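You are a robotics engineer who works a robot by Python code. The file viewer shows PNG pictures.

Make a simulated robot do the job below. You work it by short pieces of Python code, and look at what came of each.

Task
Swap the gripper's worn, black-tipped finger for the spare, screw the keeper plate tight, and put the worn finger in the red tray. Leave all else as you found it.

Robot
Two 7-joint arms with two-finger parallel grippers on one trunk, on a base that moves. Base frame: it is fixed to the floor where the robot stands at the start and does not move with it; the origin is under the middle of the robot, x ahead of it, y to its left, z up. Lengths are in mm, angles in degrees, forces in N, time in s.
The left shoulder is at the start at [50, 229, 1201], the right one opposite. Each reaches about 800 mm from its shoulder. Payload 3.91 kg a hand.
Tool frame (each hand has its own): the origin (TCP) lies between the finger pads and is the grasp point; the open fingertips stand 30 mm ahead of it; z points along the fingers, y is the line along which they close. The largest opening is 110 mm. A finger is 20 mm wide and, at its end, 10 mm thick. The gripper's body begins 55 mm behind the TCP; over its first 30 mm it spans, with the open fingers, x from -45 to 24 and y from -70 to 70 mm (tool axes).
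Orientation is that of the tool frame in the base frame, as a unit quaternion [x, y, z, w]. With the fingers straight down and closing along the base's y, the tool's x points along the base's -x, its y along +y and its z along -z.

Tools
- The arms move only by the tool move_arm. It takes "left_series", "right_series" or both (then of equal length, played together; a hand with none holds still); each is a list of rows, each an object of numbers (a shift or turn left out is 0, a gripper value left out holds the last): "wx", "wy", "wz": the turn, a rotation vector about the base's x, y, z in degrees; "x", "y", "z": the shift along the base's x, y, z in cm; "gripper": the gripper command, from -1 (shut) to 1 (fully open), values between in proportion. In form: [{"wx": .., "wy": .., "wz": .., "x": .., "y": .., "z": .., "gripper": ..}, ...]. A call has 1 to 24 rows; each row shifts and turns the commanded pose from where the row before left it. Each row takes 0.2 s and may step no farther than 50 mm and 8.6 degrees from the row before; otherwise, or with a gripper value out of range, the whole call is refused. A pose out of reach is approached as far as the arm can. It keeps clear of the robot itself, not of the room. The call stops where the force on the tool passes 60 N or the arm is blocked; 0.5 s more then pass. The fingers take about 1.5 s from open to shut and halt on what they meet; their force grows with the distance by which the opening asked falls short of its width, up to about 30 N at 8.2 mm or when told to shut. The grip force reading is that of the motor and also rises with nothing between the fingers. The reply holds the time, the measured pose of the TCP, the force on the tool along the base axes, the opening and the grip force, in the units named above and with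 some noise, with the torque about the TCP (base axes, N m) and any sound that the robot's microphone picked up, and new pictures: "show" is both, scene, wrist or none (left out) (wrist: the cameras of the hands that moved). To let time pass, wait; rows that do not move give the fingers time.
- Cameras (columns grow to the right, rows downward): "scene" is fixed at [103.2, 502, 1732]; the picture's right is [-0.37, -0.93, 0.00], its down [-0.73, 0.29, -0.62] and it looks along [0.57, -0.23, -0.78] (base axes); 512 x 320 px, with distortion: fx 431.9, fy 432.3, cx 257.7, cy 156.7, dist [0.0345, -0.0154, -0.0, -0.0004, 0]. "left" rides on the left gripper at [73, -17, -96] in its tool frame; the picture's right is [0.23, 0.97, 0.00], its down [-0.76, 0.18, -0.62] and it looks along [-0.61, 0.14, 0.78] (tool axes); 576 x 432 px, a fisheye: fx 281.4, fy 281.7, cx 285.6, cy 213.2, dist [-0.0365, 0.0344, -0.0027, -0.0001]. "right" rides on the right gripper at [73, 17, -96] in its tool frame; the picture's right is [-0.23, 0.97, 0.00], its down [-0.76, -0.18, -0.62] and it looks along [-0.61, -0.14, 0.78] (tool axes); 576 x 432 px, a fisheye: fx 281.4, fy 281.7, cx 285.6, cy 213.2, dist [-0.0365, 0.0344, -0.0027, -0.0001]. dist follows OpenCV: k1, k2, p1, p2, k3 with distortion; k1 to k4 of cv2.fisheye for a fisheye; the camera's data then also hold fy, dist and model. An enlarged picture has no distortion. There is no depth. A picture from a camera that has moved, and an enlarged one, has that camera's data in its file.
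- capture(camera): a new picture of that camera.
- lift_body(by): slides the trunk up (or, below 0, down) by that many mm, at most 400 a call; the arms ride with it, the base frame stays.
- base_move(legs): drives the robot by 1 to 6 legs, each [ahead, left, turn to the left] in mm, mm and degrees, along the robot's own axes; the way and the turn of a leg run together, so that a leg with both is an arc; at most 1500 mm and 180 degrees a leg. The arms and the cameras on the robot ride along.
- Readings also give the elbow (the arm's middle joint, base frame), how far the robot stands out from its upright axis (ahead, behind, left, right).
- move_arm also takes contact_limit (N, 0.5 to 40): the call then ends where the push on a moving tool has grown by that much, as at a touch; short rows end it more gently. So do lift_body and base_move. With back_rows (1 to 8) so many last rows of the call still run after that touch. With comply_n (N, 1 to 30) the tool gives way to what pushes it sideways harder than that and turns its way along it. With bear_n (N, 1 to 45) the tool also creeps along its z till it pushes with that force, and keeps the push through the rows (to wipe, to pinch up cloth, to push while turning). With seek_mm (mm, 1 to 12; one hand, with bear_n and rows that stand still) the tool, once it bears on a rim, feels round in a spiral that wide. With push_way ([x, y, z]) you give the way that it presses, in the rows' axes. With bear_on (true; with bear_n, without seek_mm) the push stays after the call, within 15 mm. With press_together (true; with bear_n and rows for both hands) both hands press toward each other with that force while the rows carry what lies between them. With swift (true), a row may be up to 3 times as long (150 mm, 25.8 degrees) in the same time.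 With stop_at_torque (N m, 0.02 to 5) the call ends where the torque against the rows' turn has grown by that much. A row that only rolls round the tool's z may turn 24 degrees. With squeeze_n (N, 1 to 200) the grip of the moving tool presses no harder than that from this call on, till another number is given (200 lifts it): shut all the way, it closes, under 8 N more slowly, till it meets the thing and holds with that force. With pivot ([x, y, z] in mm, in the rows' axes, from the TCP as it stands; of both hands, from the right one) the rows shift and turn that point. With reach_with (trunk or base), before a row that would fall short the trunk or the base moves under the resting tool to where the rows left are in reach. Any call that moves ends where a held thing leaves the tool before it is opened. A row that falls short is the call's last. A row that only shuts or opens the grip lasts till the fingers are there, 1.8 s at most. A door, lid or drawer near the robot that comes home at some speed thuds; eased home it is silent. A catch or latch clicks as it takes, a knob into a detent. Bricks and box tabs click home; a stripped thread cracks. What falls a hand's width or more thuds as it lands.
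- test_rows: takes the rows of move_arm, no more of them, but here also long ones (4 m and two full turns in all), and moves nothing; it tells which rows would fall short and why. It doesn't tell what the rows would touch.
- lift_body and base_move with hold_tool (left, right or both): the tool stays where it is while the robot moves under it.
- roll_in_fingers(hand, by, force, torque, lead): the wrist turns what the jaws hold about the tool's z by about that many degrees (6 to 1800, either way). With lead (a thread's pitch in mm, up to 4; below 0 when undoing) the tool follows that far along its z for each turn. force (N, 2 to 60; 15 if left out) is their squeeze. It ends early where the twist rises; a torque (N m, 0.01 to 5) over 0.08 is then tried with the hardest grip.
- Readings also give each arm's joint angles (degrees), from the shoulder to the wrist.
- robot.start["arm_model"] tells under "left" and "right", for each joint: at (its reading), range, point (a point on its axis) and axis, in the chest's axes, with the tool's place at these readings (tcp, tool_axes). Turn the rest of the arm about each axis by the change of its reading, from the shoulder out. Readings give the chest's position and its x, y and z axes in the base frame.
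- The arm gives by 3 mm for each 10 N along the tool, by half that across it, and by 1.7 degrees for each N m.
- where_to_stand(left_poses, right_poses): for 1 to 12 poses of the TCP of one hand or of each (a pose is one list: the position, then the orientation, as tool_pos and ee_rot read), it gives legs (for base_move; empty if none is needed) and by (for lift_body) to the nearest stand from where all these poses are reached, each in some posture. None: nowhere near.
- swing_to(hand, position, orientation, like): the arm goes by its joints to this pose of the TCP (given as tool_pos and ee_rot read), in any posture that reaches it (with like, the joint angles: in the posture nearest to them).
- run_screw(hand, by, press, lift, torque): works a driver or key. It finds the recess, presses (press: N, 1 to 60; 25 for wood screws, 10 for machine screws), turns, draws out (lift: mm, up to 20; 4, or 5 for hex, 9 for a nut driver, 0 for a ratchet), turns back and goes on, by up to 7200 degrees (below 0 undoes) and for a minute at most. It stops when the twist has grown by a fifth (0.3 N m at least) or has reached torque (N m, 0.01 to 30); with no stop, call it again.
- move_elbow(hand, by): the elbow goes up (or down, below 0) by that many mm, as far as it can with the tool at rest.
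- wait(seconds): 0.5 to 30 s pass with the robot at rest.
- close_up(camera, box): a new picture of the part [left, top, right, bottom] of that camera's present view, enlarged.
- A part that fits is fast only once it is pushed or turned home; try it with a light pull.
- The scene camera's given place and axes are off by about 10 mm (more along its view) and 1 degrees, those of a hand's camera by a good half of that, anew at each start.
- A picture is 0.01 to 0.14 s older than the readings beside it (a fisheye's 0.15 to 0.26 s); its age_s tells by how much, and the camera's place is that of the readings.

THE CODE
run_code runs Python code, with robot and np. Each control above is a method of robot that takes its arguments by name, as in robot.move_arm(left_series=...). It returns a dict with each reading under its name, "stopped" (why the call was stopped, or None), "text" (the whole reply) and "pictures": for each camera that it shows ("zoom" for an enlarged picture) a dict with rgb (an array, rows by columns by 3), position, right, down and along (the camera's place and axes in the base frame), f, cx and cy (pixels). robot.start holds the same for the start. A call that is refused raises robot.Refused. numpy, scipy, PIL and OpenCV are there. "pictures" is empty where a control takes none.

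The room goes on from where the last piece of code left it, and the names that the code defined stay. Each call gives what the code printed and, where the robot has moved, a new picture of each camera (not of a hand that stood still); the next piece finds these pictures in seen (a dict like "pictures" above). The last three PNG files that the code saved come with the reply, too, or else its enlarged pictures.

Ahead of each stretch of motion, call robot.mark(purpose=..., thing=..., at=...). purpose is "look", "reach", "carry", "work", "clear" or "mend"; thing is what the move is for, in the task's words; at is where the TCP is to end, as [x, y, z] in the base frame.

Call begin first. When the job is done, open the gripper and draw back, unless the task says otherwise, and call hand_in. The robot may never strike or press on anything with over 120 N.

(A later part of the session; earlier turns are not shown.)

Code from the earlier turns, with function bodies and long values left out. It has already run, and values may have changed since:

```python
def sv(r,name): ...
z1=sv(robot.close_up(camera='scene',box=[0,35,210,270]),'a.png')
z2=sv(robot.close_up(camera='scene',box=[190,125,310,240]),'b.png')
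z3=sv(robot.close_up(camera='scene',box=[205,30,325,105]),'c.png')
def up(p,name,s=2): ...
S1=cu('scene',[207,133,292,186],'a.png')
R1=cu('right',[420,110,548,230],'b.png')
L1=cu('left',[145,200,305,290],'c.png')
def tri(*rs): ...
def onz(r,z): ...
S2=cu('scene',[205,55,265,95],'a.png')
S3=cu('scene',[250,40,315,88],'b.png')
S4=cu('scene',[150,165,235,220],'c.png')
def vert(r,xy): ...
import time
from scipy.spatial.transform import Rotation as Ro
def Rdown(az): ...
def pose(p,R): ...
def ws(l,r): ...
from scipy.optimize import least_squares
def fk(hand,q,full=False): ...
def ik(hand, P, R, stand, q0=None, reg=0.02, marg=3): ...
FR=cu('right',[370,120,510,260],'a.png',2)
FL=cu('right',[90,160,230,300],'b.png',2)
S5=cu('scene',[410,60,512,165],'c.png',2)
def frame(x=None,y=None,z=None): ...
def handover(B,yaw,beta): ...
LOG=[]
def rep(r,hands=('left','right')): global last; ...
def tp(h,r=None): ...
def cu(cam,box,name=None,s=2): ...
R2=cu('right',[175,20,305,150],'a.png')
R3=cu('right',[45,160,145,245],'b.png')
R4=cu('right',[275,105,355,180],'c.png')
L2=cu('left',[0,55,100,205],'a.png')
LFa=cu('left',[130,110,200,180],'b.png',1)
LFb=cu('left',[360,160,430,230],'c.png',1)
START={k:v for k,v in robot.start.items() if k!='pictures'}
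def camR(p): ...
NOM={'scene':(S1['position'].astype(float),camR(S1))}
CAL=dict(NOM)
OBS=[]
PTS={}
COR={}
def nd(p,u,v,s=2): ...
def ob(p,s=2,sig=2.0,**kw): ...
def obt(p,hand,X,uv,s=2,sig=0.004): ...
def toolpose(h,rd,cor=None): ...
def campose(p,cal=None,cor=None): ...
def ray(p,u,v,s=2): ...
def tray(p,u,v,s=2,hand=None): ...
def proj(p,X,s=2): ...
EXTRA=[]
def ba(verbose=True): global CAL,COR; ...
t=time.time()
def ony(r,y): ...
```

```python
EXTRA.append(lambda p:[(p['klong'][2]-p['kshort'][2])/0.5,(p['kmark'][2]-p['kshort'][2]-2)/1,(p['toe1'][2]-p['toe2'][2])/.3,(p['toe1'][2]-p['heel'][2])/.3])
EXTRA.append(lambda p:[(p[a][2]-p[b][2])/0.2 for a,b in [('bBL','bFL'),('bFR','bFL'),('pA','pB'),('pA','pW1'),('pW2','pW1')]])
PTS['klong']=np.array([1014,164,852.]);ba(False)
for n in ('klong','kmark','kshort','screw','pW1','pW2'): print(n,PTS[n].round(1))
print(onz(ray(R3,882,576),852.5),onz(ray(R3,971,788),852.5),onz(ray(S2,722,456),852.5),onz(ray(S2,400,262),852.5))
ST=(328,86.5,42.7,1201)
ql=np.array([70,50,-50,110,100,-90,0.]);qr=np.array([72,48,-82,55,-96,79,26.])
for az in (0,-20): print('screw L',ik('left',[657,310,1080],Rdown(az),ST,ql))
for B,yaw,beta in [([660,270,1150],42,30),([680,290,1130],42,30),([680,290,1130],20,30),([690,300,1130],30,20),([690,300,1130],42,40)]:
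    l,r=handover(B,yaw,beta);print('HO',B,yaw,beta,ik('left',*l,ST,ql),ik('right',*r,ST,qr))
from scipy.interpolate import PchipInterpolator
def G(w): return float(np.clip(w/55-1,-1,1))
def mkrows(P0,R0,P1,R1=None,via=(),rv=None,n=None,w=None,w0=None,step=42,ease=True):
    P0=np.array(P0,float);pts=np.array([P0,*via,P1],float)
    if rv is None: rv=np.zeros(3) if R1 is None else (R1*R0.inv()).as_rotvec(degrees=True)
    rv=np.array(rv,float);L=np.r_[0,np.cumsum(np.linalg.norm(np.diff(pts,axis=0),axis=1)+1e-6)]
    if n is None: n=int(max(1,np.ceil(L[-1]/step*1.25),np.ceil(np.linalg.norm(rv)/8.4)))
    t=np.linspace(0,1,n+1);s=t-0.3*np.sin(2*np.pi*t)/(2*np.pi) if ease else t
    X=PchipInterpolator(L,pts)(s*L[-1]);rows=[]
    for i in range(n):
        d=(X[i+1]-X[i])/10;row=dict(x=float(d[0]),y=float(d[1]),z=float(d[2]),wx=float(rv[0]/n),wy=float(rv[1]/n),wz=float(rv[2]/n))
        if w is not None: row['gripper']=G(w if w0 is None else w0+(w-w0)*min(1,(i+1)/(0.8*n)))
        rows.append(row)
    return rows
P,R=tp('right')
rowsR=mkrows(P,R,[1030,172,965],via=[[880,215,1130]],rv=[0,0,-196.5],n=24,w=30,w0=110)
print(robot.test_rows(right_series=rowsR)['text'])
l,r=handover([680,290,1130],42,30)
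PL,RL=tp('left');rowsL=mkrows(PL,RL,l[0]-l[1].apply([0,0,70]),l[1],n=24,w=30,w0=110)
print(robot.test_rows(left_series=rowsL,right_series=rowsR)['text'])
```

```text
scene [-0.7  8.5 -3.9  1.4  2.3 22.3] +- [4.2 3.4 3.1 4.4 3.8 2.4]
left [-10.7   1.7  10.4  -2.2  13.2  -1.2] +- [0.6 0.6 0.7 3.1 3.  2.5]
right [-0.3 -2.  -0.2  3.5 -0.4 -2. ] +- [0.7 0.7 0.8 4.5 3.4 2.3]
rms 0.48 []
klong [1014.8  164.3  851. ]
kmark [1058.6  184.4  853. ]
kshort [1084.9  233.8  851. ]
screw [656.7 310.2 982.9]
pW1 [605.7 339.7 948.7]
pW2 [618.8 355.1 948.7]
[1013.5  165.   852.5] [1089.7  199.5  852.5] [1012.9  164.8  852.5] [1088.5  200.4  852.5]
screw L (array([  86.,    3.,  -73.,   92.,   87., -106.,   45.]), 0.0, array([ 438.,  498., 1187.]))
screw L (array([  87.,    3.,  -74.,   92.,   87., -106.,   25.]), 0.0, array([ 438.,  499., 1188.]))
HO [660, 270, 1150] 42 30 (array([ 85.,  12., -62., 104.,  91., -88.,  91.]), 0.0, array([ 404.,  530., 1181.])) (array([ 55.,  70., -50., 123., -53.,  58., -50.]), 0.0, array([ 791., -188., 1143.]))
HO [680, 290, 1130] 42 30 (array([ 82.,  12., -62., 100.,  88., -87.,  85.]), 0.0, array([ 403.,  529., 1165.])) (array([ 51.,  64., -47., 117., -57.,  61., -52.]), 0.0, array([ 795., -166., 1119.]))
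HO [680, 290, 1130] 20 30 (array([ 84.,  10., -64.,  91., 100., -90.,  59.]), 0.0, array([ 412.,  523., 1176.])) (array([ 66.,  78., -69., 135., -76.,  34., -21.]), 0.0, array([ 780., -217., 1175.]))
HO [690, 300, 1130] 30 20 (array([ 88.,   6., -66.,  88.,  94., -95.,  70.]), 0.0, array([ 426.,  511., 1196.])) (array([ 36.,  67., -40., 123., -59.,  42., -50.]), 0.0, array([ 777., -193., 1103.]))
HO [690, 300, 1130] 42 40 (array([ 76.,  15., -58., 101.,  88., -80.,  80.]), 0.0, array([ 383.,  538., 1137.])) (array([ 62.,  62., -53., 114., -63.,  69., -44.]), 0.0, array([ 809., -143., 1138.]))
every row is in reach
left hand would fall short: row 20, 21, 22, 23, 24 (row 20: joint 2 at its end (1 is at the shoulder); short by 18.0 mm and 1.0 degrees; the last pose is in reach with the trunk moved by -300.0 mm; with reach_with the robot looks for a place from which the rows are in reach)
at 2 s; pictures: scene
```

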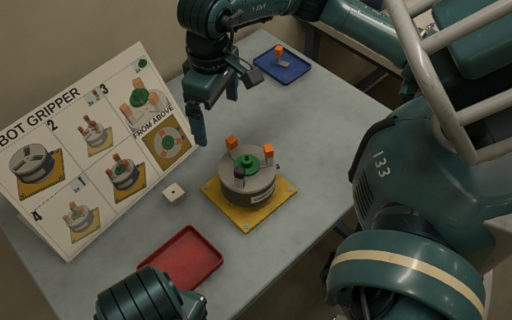

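```python
robot.mark(purpose='reach',thing='hex key',at=[1034,174,881])
P,R=tp('right')
r=rep(robot.move_arm(right_series=mkrows(P,R,[1033,174,925],via=[[880,215,1130],[1015,178,1010]],rv=[0,0,-197.9],n=24,w=26,w0=110)),['right'])
def fpx(cam,X):
    o,R=campose({'cam':cam,'rd':LOG[-1]});d=R.inv().apply(np.array(X,float)-o)
    if cam=='scene': return np.array([257.7+431.9*d[0]/d[2],156.7+432.3*d[1]/d[2]])
    rr=np.hypot(d[0],d[1]);th=np.arctan2(rr,d[2]);td=th*(1-0.0365*th**2+0.0344*th**4-0.0027*th**6-0.0001*th**8)
    return np.array([285.6+281.4*td*d[0]/rr,213.2+281.7*td*d[1]/rr])
def look(cam,X,half=50,name=None,s=2):
    u,v=fpx(cam,X);W,H=(512,320) if cam=='scene' else (576,432);hv=half*0.625 if cam=='scene' else half
    return cu(cam,[max(0,u-half),max(0,v-hv),min(W,u+half),min(H,v+hv)],name,s)
R5=look('right',[1055,190,852],90,'a.png')
R6=look('right',[1040,45,880],60,'b.png')
```

```text
t 7.7 stopped: None chest [328.2, 87.3, 1201.5]
  right [1034.9, 174.1, 924.0] [0.977, 0.212, -0.003, -0.001] F [0.0, -0.6, 1.2] M [-0.02, 0.02, 0.0] w 27.1 g 0.1 q [85.5, 43.9, -100.9, 51.1, -83.4, 77.3, 24.9]
  extra {"right joints allow a turn about the tool's z of": [150.0, -190.0]}
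at 8 s; pictures: scene, right, a.png, b.png
```

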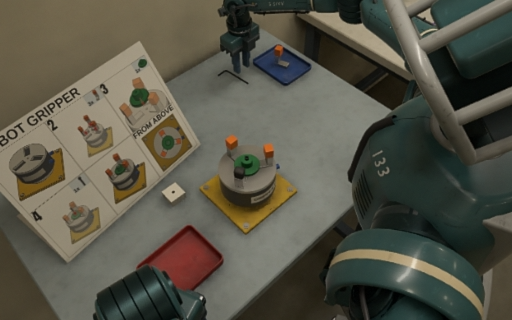

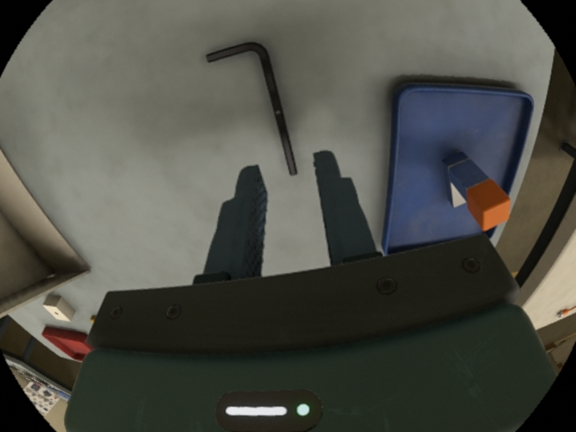

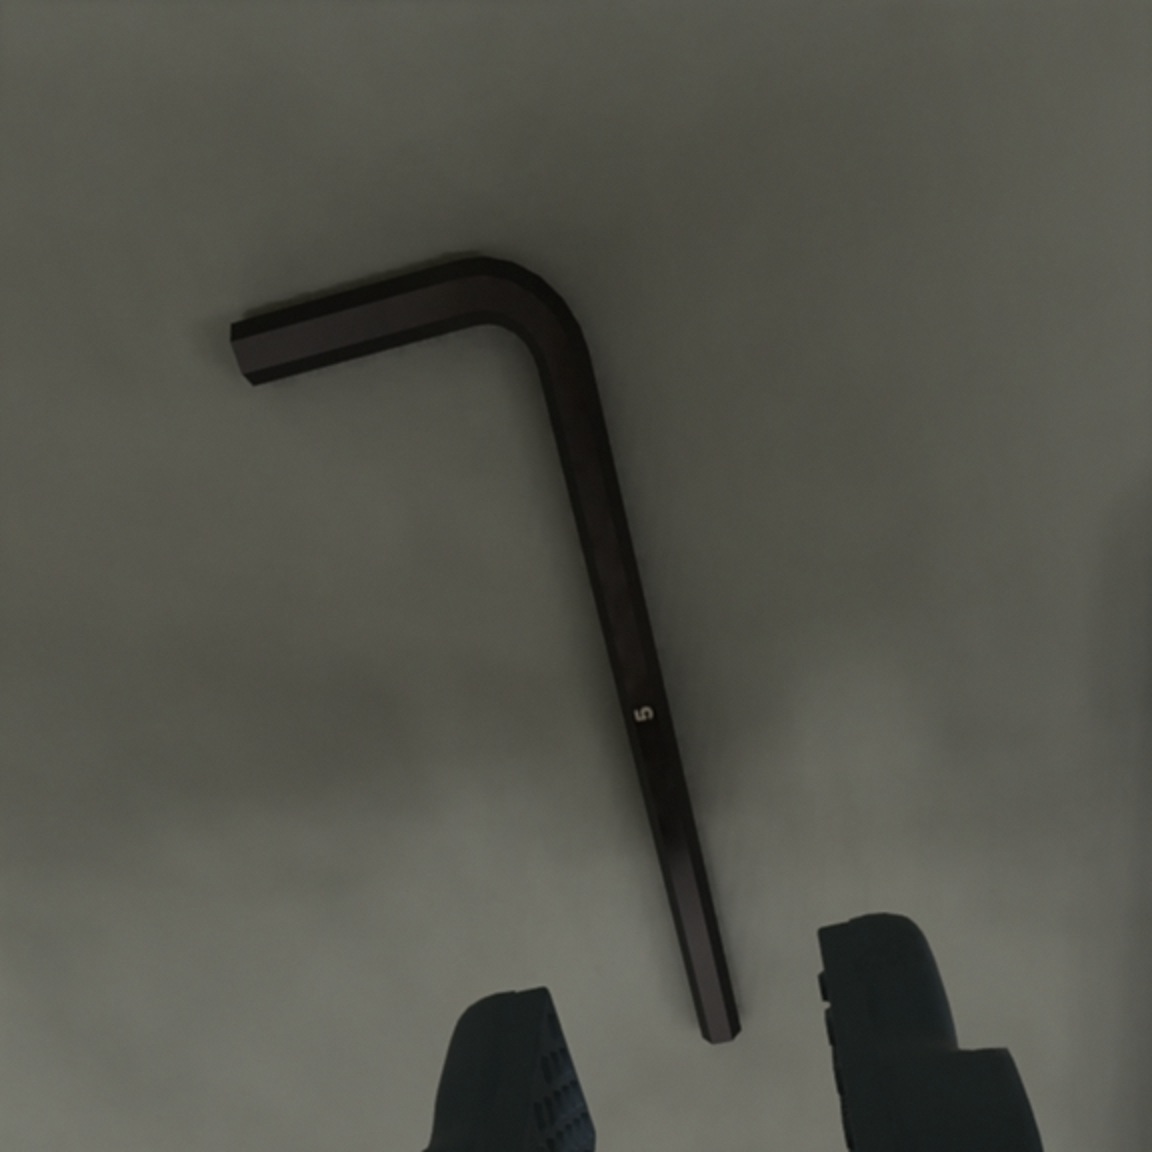

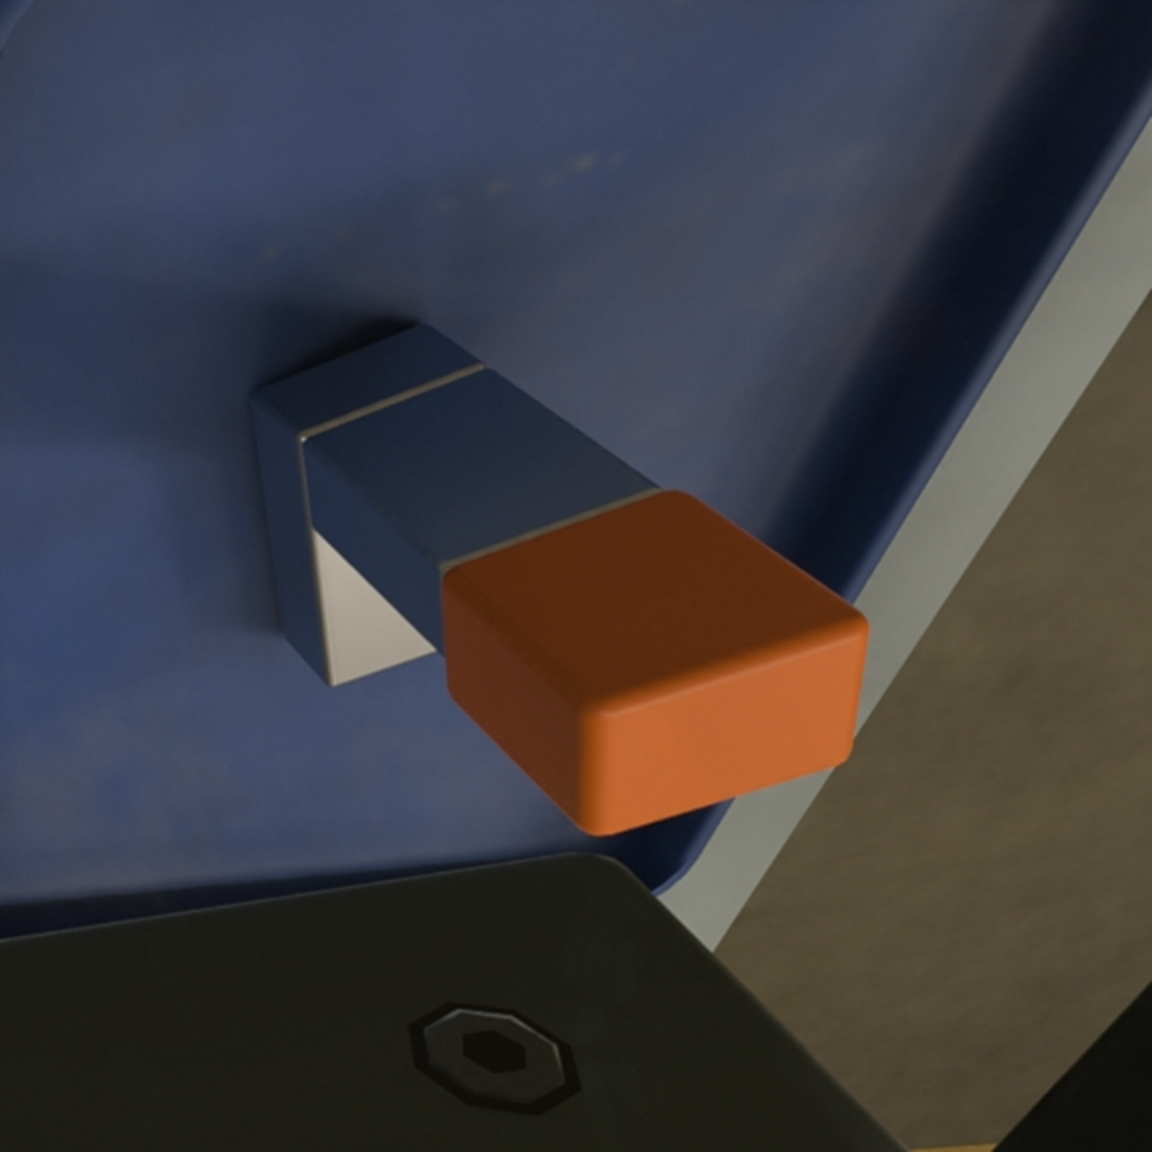

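```python
R7=look('right',[712,479,865],25,'a.png')
ob(R5,sig=3,kmark=(643,714),kshort=(241,353),klong=(720,1033))
ob(R6,heel=(303,438),toe1=(332,685))
obt(R5,'right',(9.8,13.3,29.7),(818,930),sig=.005);obt(R5,'right',(9.8,-13.3,29.7),(548,987),sig=.005)
ba()
for z in (851,852.5):
    a=onz(ray(R5,720,1033),z);b=onz(ray(R5,566,380),z);c=onz(ray(R5,241,353),z);d=onz(ray(R5,480,291),z)
    print(a,b,c,d,np.degrees(np.arctan2(*(b-a)[[1,0]])),np.degrees(np.arctan2(*(c-d)[[1,0]])))
```

```text
scene [ 4.5  7.4 -2.6 -4.9  3.6 23.2] +- [2.  2.1 2.9 2.1 2.2 2.3]
left [-10.9   1.5  10.2  -0.3  14.6   0.1] +- [0.5 0.5 0.7 2.8 2.2 2.2]
right [-0.7 -2.8 -0.6  8.9  2.9  0.3] +- [0.6 0.4 0.7 2.7 1.7 1.9]
rms 0.6 []
bBL [698.1 402.8 863.5] [0.8 0.5 1.3]
bFL [563.1 353.6 863.5] [0.7 0.6 1.2]
bFR [611.9 219.  863.5] [0.7 0.7 1.3]
heel [1049.5   60.5  863.5] [0.7 0.8 1. ]
hole [710.5 479.4 873.1] [1.  0.7 1.7]
kBL [722.6 505.3 872.4] [1.  0.8 1.8]
kBR [736.1 467.6 872.8] [1.1 0.7 1.9]
kFL [685.  491.3 872.8] [0.9 0.8 1.6]
kFR [698.6 453.9 872.8] [0.9 0.7 1.8]
klong [1010.5  165.5  849.2] [0.7 0.6 1.1]
kmark [1053.5  185.1  851.6] [0.7 0.6 1.2]
kshort [1081.1  233.7  849. ] [0.7 0.6 1.2]
pA [705.7 339.9 949.1] [0.8 0.5 1.1]
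pB [634.7 255.7 949.1] [0.6 0.6 1.1]
pW1 [604.1 340.1 949.1] [0.6 0.5 1.1]
pW2 [617.1 355.4 949.1] [0.7 0.5 1.1]
screw [655.1 310.4 983. ] [0.7 0.4 1.2]
toe1 [1018.1   34.8  863.5] [0.7 0.8 1. ]
toe2 [1030.2   20.3  863.5] [1.  0.9 1.1]
('left', 0.0) [-0.   0.1 -0.1  0.5  0.4  0.6]
('left', 2.5) [ 0.1 -0.1  0.1  0.  -0.2 -0.3]
('right', 0.0) [-0.1 -0.1 -0.1 -1.2  0.4  0.2]
('right', 2.5) [-0.   0.  -0.2  0.7  1.  -1.1]
('right', 7.7) [ 0.1  0.1  0.2 -0.3  0.   0.8]
[1011.5  166.1  851. ] [1085.9  199.2  851. ] [1081.5  233.1  851. ] [1091.9  209.   851. ] 23.983921310054733 113.34190131912078
[1012.3  166.3  852.5] [1086.   199.2  852.5] [1081.7  232.7  852.5] [1092.   208.9  852.5] 24.056191889361457 113.40166331221855
at 8 s; pictures: a.png
```

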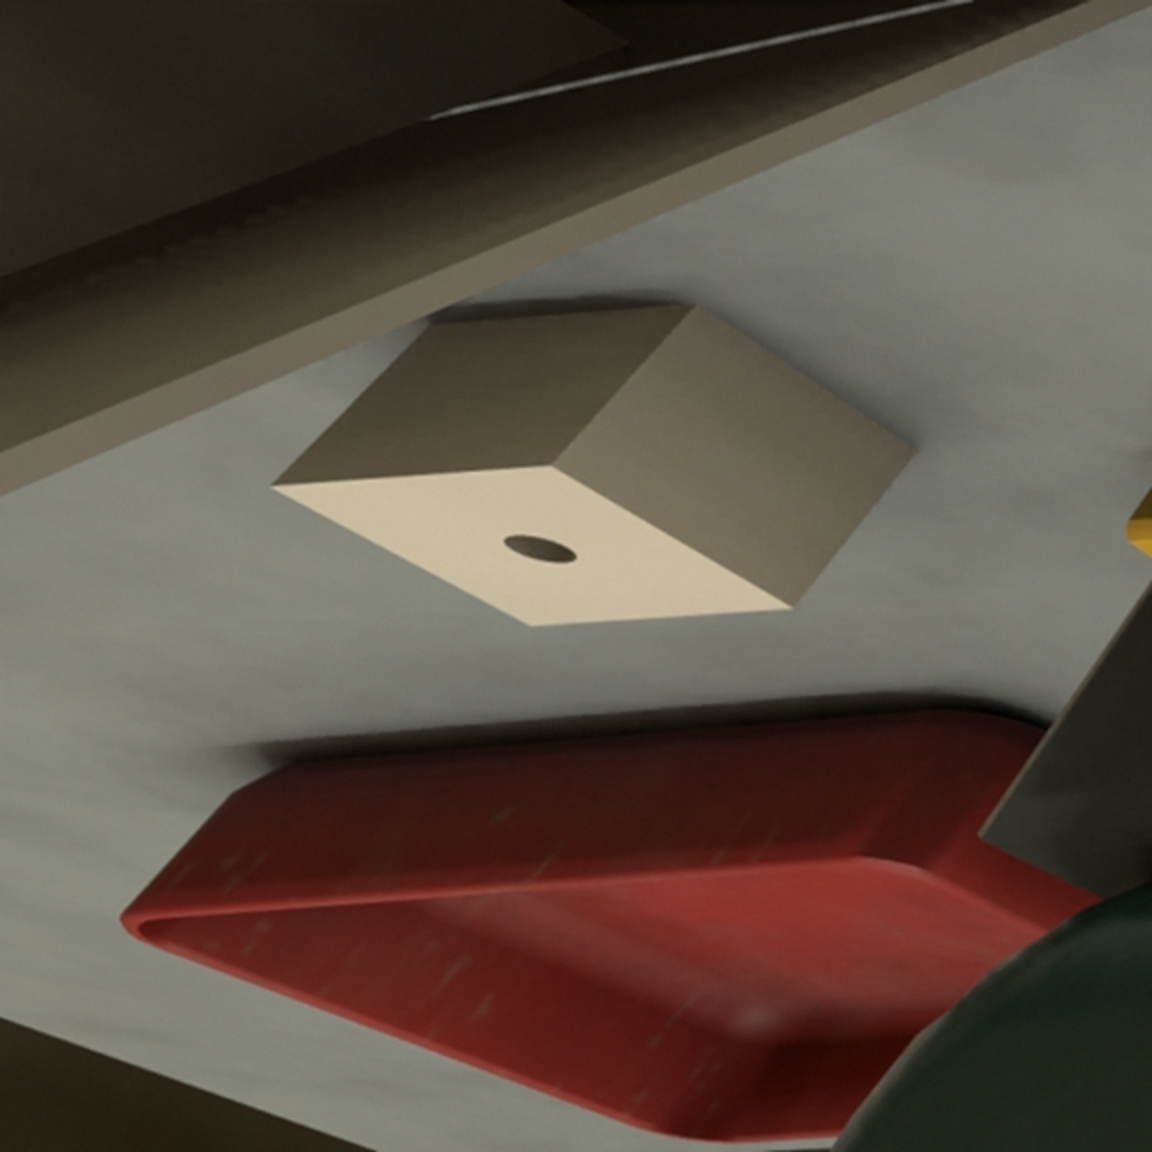

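```python
ob(R7,sig=4,hole=(540,549),kBL=(271,487),kBR=(552,465),kFR=(794,608),kFL=(533,626))
ba(False);print(PTS['klong'],PTS['kmark'],PTS['screw'])
def go(h,P1,R1=None,via=(),n=None,w=None,w0=None,rv=None,step=42,ease=True,**kw):
    P,R=toolpose(h,LOG[-1])
    return rep(robot.move_arm(**{h+'_series':mkrows(P,R,P1,R1,via,rv,n,w,w0,step,ease)},**kw),[h])
kd=np.array([np.cos(np.radians(23.8)),np.sin(np.radians(23.8)),0])
KP=PTS['klong']+kd*24
r=go('right',[KP[0],KP[1],884],Rdown(203.8),n=4)
r=rep(robot.move_arm(right_series=[dict(z=-0.1)]*10,contact_limit=3),['right'])
R8=look('right',[1045,183,852],80,'a.png')
```

```text
scene [ 2.8  9.1  0.7 -5.4  4.2 22.7] +- [1.9 2.1 2.7 2.1 2.2 2.3]
left [-11.    1.4  10.4   0.1  15.3   0.5] +- [0.5 0.5 0.7 2.8 2.2 2.2]
right [-0.7 -2.8 -0.4  7.3  3.2 -2.3] +- [0.6 0.4 0.7 2.7 1.7 1.9]
rms 0.55 []
[1010.63152645  165.51390607  850.16144128] [1053.23178245  185.42545323  852.67486939] [655.85089847 310.58841132 981.92279462]
t 9.0 stopped: None chest [328.2, 87.3, 1201.4]
  right [1033.3, 174.5, 885.0] [0.98, 0.2, 0.003, -0.001] F [-0.2, 0.9, -0.2] M [0.01, 0.01, 0.02] w 27.1 g 0.1 q [81.1, 42.5, -101.0, 49.0, -83.9, 72.6, 25.9]
  extra {"right joints allow a turn about the tool's z of": [140.0, -190.0]}
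t 10.9 stopped: stopped in row 7 (right hand): the force on the tool changed by as much as was asked; the commanded pose now lies on the row's line, as far along as the tool got chest [328.2, 87.4, 1201.4]
  right [1032.1, 175.5, 880.8] [0.98, 0.2, 0.003, -0.001] F [0.0, 0.0, 1.3] M [0.0, 0.01, 0.0] w 27.1 g 0.1 q [80.6, 42.2, -100.9, 48.6, -83.9, 72.2, 25.7]
  extra {"right joints allow a turn about the tool's z of": [140.0, -190.0], 'stopped in row 7 (right hand)': "the force on the tool changed by as much as was asked; the commanded pose now lies on the row's line, as far along as the tool got"}
at 11 s; pictures: scene, right, a.png
```

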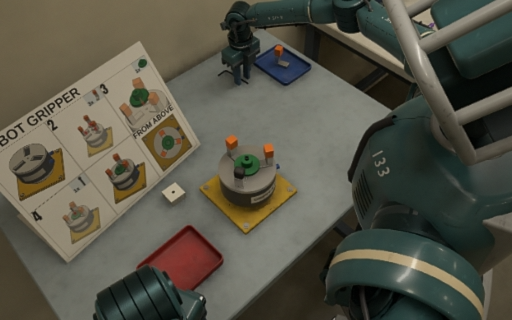

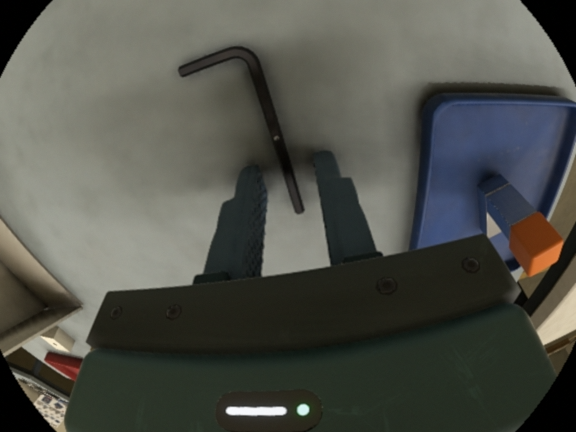

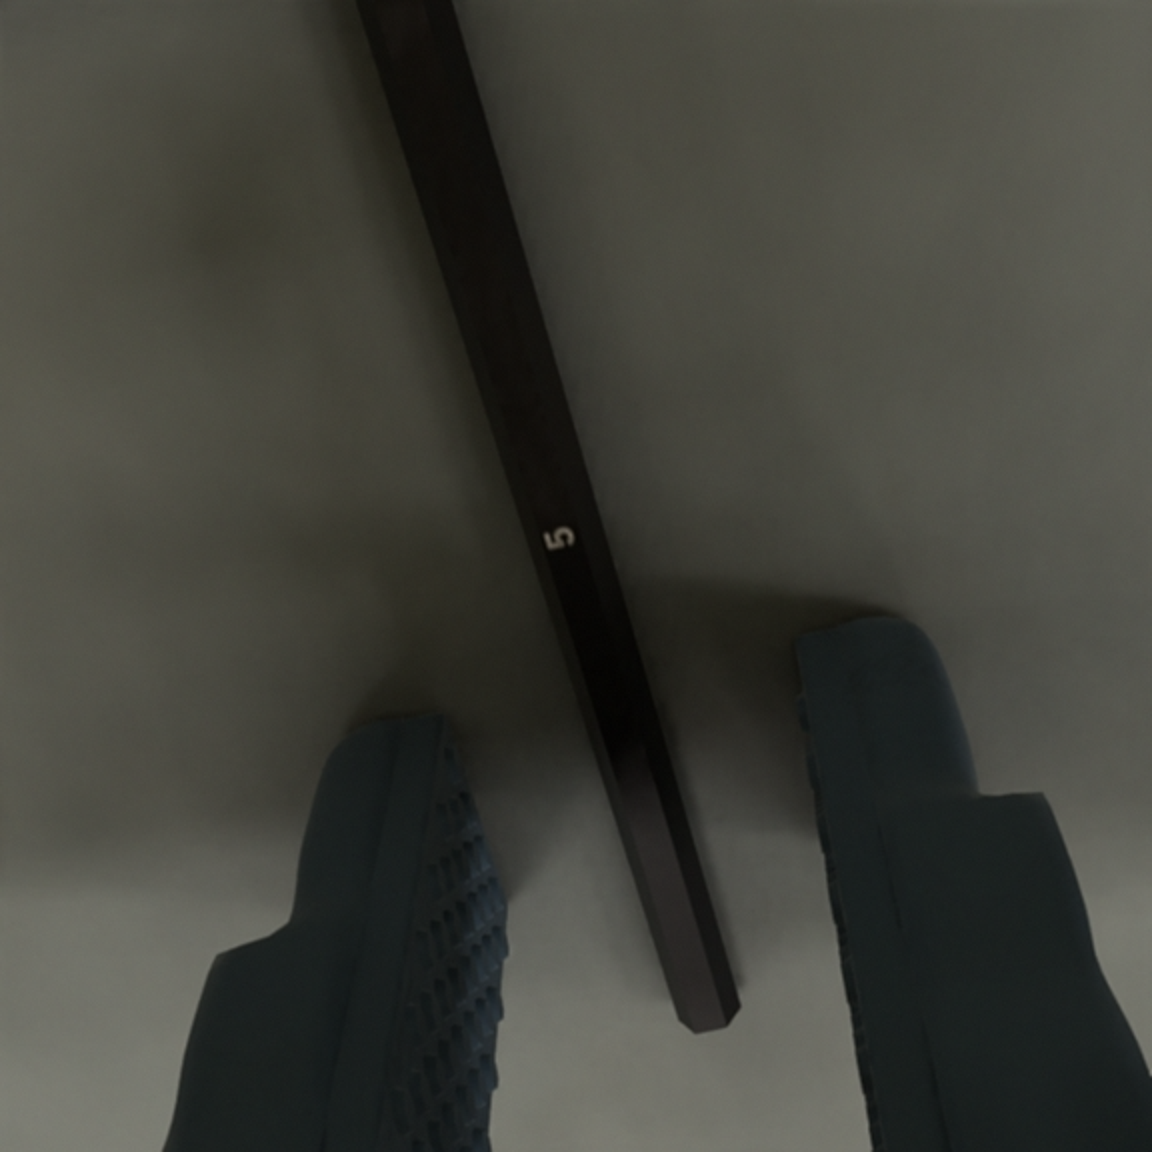

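```python
print(onz(tray(R8,559,538),25),onz(tray(R8,710,1015),27.5),onz(tray(R8,357,0),27.5),onz(tray(R8,454,0),27.5))
ob(R8,sig=3,kmark=(559,538),klong=(710,1014))
KEY_PICK=LOG[-1]
r=rep(robot.move_arm(right_series=[dict(gripper=-1)],squeeze_n=20),['right'])
R9=look('right',[1058,190,852],105,'a.png')
```

```text
[23.6 -1.2 25. ] [-23.    0.7  27.5] [58.7 -5.2 27.5] [57.3  0.6 27.5]
t 12.1 stopped: None chest [328.3, 87.4, 1201.4]
  right [1032.7, 174.3, 881.2] [0.98, 0.2, 0.003, -0.001] F [-0.6, 0.8, 0.8] M [-0.01, 0.0, 0.02] w 4.2 g 29.8 q [80.7, 42.5, -101.0, 49.1, -84.0, 72.1, 25.9]
  extra {'left_mean force': [-0.25, -0.02, -0.06], 'right_mean force': [-0.12, -0.11, -0.22], "right joints allow a turn about the tool's z of": [140.0, -190.0]}
at 12 s; pictures: scene, right, a.png
```

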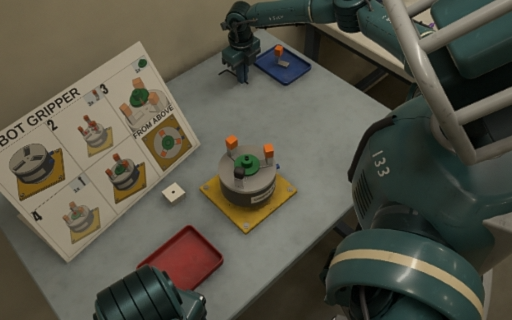

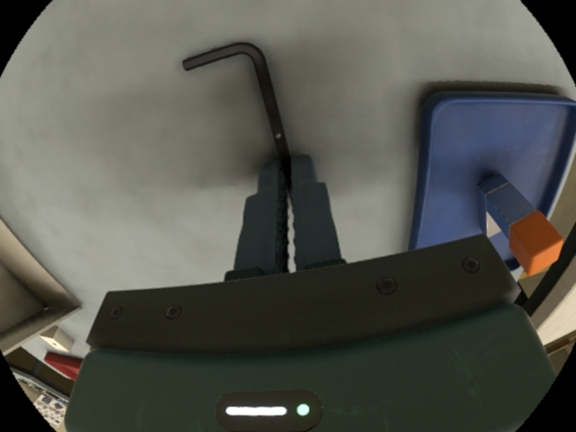

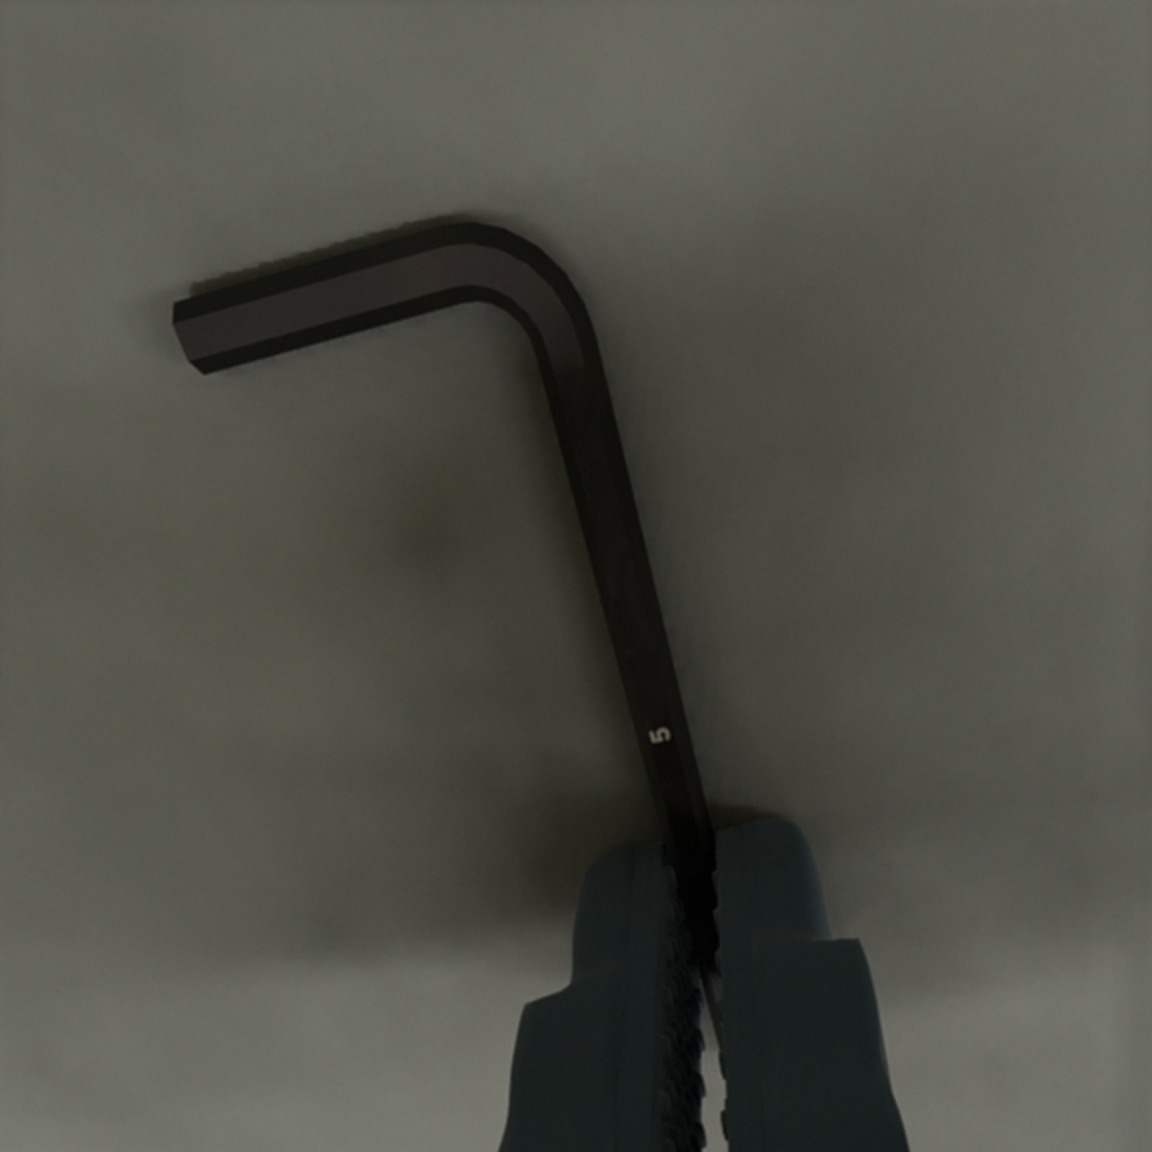

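```python
print(onz(tray(R9,660,735),25.5),onz(tray(R9,187,338),28),onz(tray(R9,450,265),28),onz(tray(R9,575,380),28))
(lP,lR),(rP,rR)=handover([680,290,1130],42,30)
P,R=tp('right')
rows=[dict(z=1.2),dict(z=2.5)]+mkrows(P+[0,0,37],R,rP,rR,via=[[985,180,1020],[860,205,1090]],n=17)
t=robot.test_rows(right_series=rows);print(t['text'])
if 'every row' in t['text']:
    robot.mark(purpose='carry',thing='hex key',at=[float(x) for x in rP])
    r=rep(robot.move_arm(right_series=rows),['right'])
    P,R=tp('right');print(rP,(R*rR.inv()).as_rotvec(degrees=True))
    R10=look('right',P+R.apply([30,-8,28]),105,'a.png')
    S6=look('scene',P+R.apply([22,-8,28]),55,'b.png')
```

```text
[24.3 -0.1 25.5] [ 68.7 -32.7  28. ] [68.6 -7.9 28. ] [57.8  0.2 28. ]
every row is in reach
t 13.4 stopped: stopped in row 5 (right hand): the held thing left the tool; the commanded pose is now the measured one chest [328.3, 87.4, 1201.4]
  right [1020.9, 175.3, 957.7] [0.948, 0.307, 0.035, -0.071] F [0.6, 0.8, -0.4] M [0.01, 0.0, -0.01] w 0.1 g 0.1 q [87.6, 53.2, -96.9, 65.1, -83.3, 73.2, 17.7]
  extra {"right joints allow a turn about the tool's z of": [150.0, -190.0], 'stopped in row 5 (right hand)': 'the held thing left the tool; the commanded pose is now the measured one'}
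[ 717.3928155   248.47107114 1087.20834875] [-58.43435339  12.72373932 -84.91826297]
at 13 s; pictures: scene, right, a.png, b.png
```

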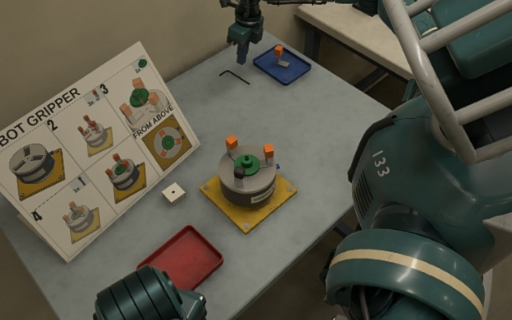

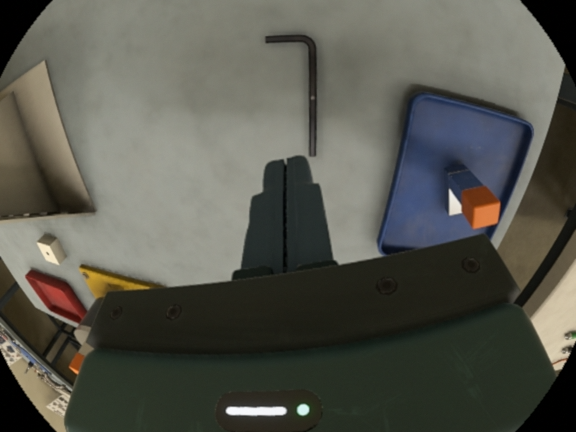

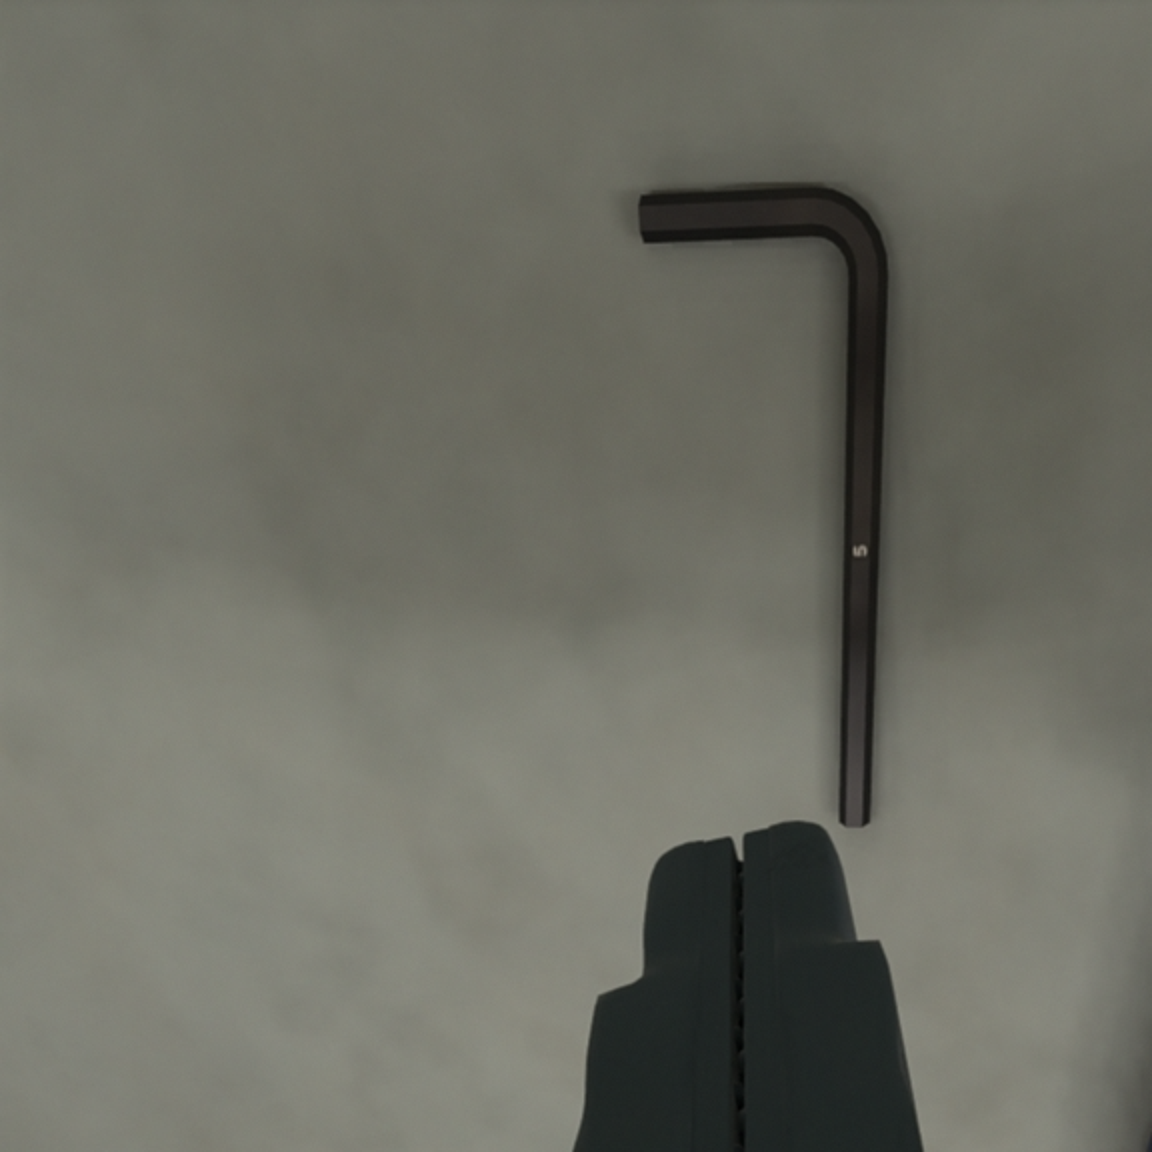

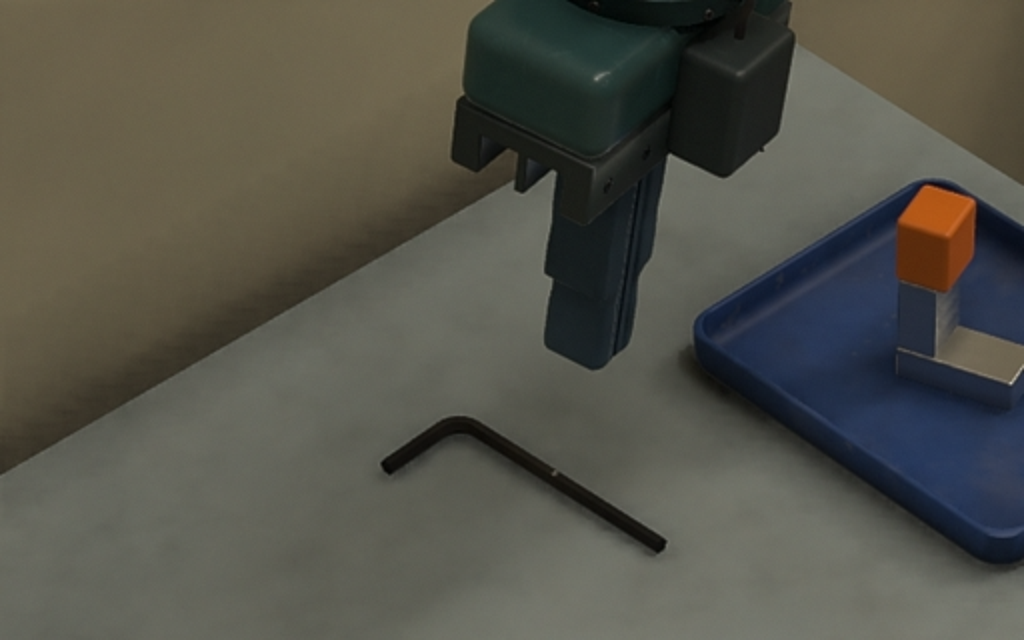

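```python
ba(False);print(PTS['klong'],PTS['kmark'],PTS['kshort'],COR[('right',10.9)].round(1))
zk=PTS['klong'][2]
print('at grip',onz(ray(R9,660,735),zk+2.5),onz(ray(R9,187,338),zk))
a=onz(ray(R10,855,822),zk);b=onz(ray(R10,868,280),zk)
print('now',onz(ray(R10,860,551),zk+2.5),onz(ray(R10,642,219),zk),a,b,np.degrees(np.arctan2(*(b-a)[[1,0]])))
print('scene before',onz(ray(S2,534,333),zk+2.5),onz(ray(S2,242,326),zk),'after',onz(ray(S6,555,472),zk+2.5),onz(ray(S6,386,467),zk))
print(tri(ray(R10,860,551),ray(S6,555,472)))
```

```text
scene [ 2.8  8.6 -0.  -4.9  3.8 22.9] +- [1.9 2.1 2.7 2.1 2.2 2.2]
left [-11.    1.5  10.4  -0.4  15.    0.2] +- [0.5 0.5 0.7 2.8 2.1 2.2]
right [-0.6 -2.8 -0.3  6.7  3.2 -2.1] +- [0.6 0.4 0.7 2.6 1.7 1.9]
rms 0.55 []
[1010.28838273  165.58073854  850.81166462] [1052.8824139   185.72587923  853.31644195] [1079.75558982  234.29078983  850.79168097] [ 0.3 -0.1 -0.2 -0.  -0.2 -0.2]
at grip [1054.2  183.9  853.3] [1082.8  232.4  850.8]
now [1050.1  184.1  853.3] [1076.9  233.1  850.8] [1007.5  164.1  850.8] [1083.2  199.4  850.8] 25.000317236840207
scene before [1053.1  185.9  853.3] [1080.1  235.   850.8] after [1051.   182.7  853.3] [1078.3  231.3  850.8]
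(array([1050.1,  183.6,  854.2]), [0.6, 0.6])
at 13 s; pictures: none, as the robot has not moved
```

```python
kd=np.array([np.cos(np.radians(24.8)),np.sin(np.radians(24.8)),0])
KP=np.array([1007.8,163.6,0])+kd*42
robot.mark(purpose='mend',thing='hex key',at=[float(KP[0]),float(KP[1]),878.5])
r=go('right',[KP[0],KP[1],882],Rdown(204.8),via=[[1042,180,910]],n=7,w=24,squeeze_n=200)
r=rep(robot.move_arm(right_series=[dict(z=0)]*4,bear_n=4),['right'])
P,R=tp('right')
R11=look('right',P+R.apply([15,-8,28]),115,'a.png')
S7=look('scene',P+R.apply([0,0,25]),30,'b.png')
```

```text
t 15.3 stopped: None chest [328.2, 87.2, 1201.4]
  right [1047.2, 180.7, 882.4] [0.976, 0.216, 0.0, 0.0] F [0.3, 0.2, -0.3] M [-0.01, 0.0, 0.01] w 24.2 g 0.0 q [79.8, 37.7, -98.9, 38.8, -83.2, 74.3, 18.6]
  extra {"right joints allow a turn about the tool's z of": [150.0, -190.0]}
t 16.2 stopped: None chest [327.9, 88.5, 1201.7]
  right [1045.1, 181.5, 879.0] [0.976, 0.216, 0.0, 0.0] F [-2.0, -1.0, 5.8] M [-0.02, -0.07, 0.07] w 23.9 g 0.0 q [79.3, 37.4, -98.9, 38.4, -83.1, 73.9, 18.4]
  extra {'left_mean force': [0.22, -0.33, -0.09], 'right_mean force': [-0.26, 0.0, 1.08], "right joints allow a turn about the tool's z of": [150.0, -190.0]}
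at 16 s; pictures: scene, right, a.png, b.png
```

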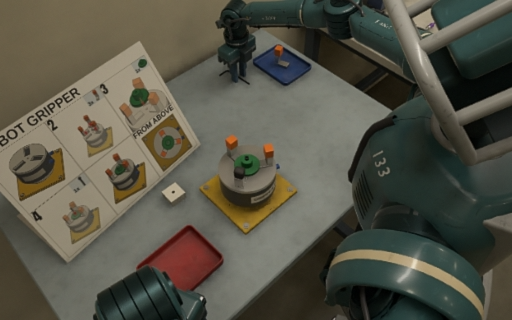

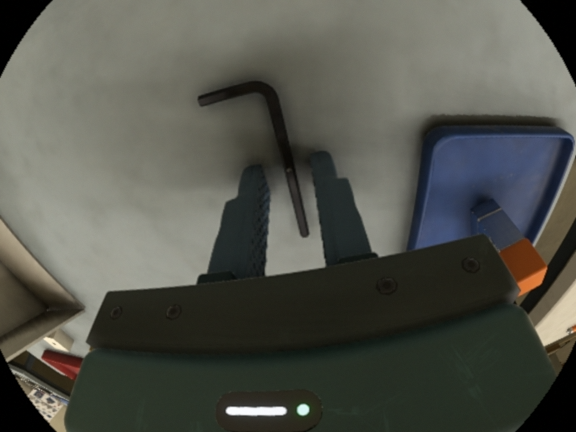

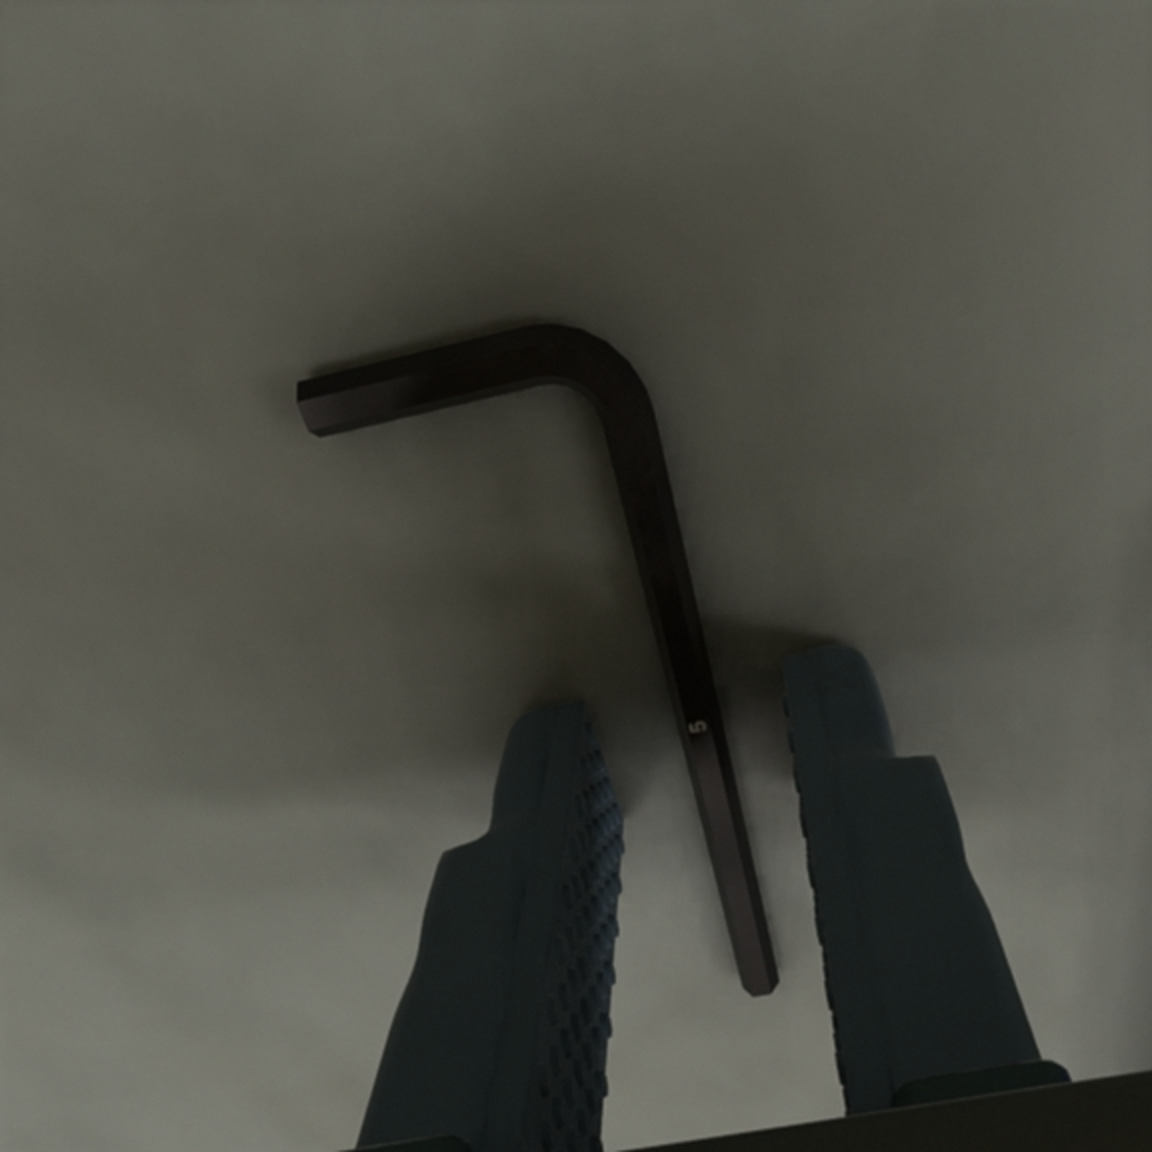

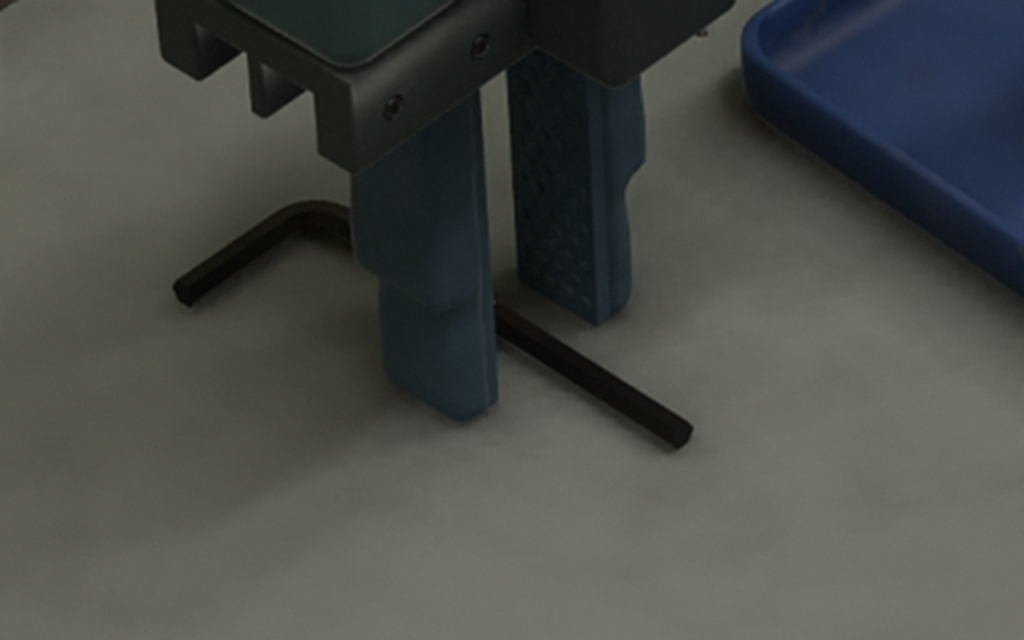

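```python
KEY_PICK=LOG[-1]
print(onz(tray(R11,697,727),25),onz(tray(R11,307,408),27.5),onz(tray(R11,760,983),27.5))
r=rep(robot.move_arm(right_series=[dict(gripper=-1)]),['right'])
if r['right_gripper_width']>3:
    robot.mark(purpose='carry',thing='hex key',at=[712,255,1100])
    r=rep(robot.move_arm(right_series=[dict(z=0.2),dict(z=0.3),dict(z=0.5),dict(z=0.5)]),['right'])
P,R=tp('right')
R12=look('right',P+R.apply([15,-8,28]),115,'a.png')
S8=look('scene',P+R.apply([0,0,25]),30,'b.png')
```

```text
[ 5.4  0.7 25. ] [ 50.2 -31.2  27.5] [-40.6   0.2  27.5]
t 17.0 stopped: None chest [327.9, 88.5, 1201.6]
  right [1045.3, 181.8, 879.0] [0.976, 0.216, 0.001, -0.001] F [0.4, -0.4, 6.3] M [-0.03, 0.06, 0.03] w 4.9 g 30.2 q [79.4, 37.5, -98.9, 38.6, -83.2, 73.8, 18.5]
  extra {'left_mean force': [0.19, 0.12, 0.09], 'right_mean force': [-0.03, -0.53, 6.33], "right joints allow a turn about the tool's z of": [150.0, -190.0]}
t 18.2 stopped: None chest [328.8, 87.3, 1200.6]
  right [1045.9, 182.3, 891.7] [0.976, 0.216, 0.0, 0.0] F [-0.6, -0.4, -0.9] M [-0.01, 0.0, 0.01] w 4.7 g 29.9 q [80.8, 38.7, -98.9, 40.9, -83.5, 75.0, 19.6]
  extra {"right joints allow a turn about the tool's z of": [150.0, -190.0]}
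at 18 s; pictures: scene, right, a.png, b.png
```

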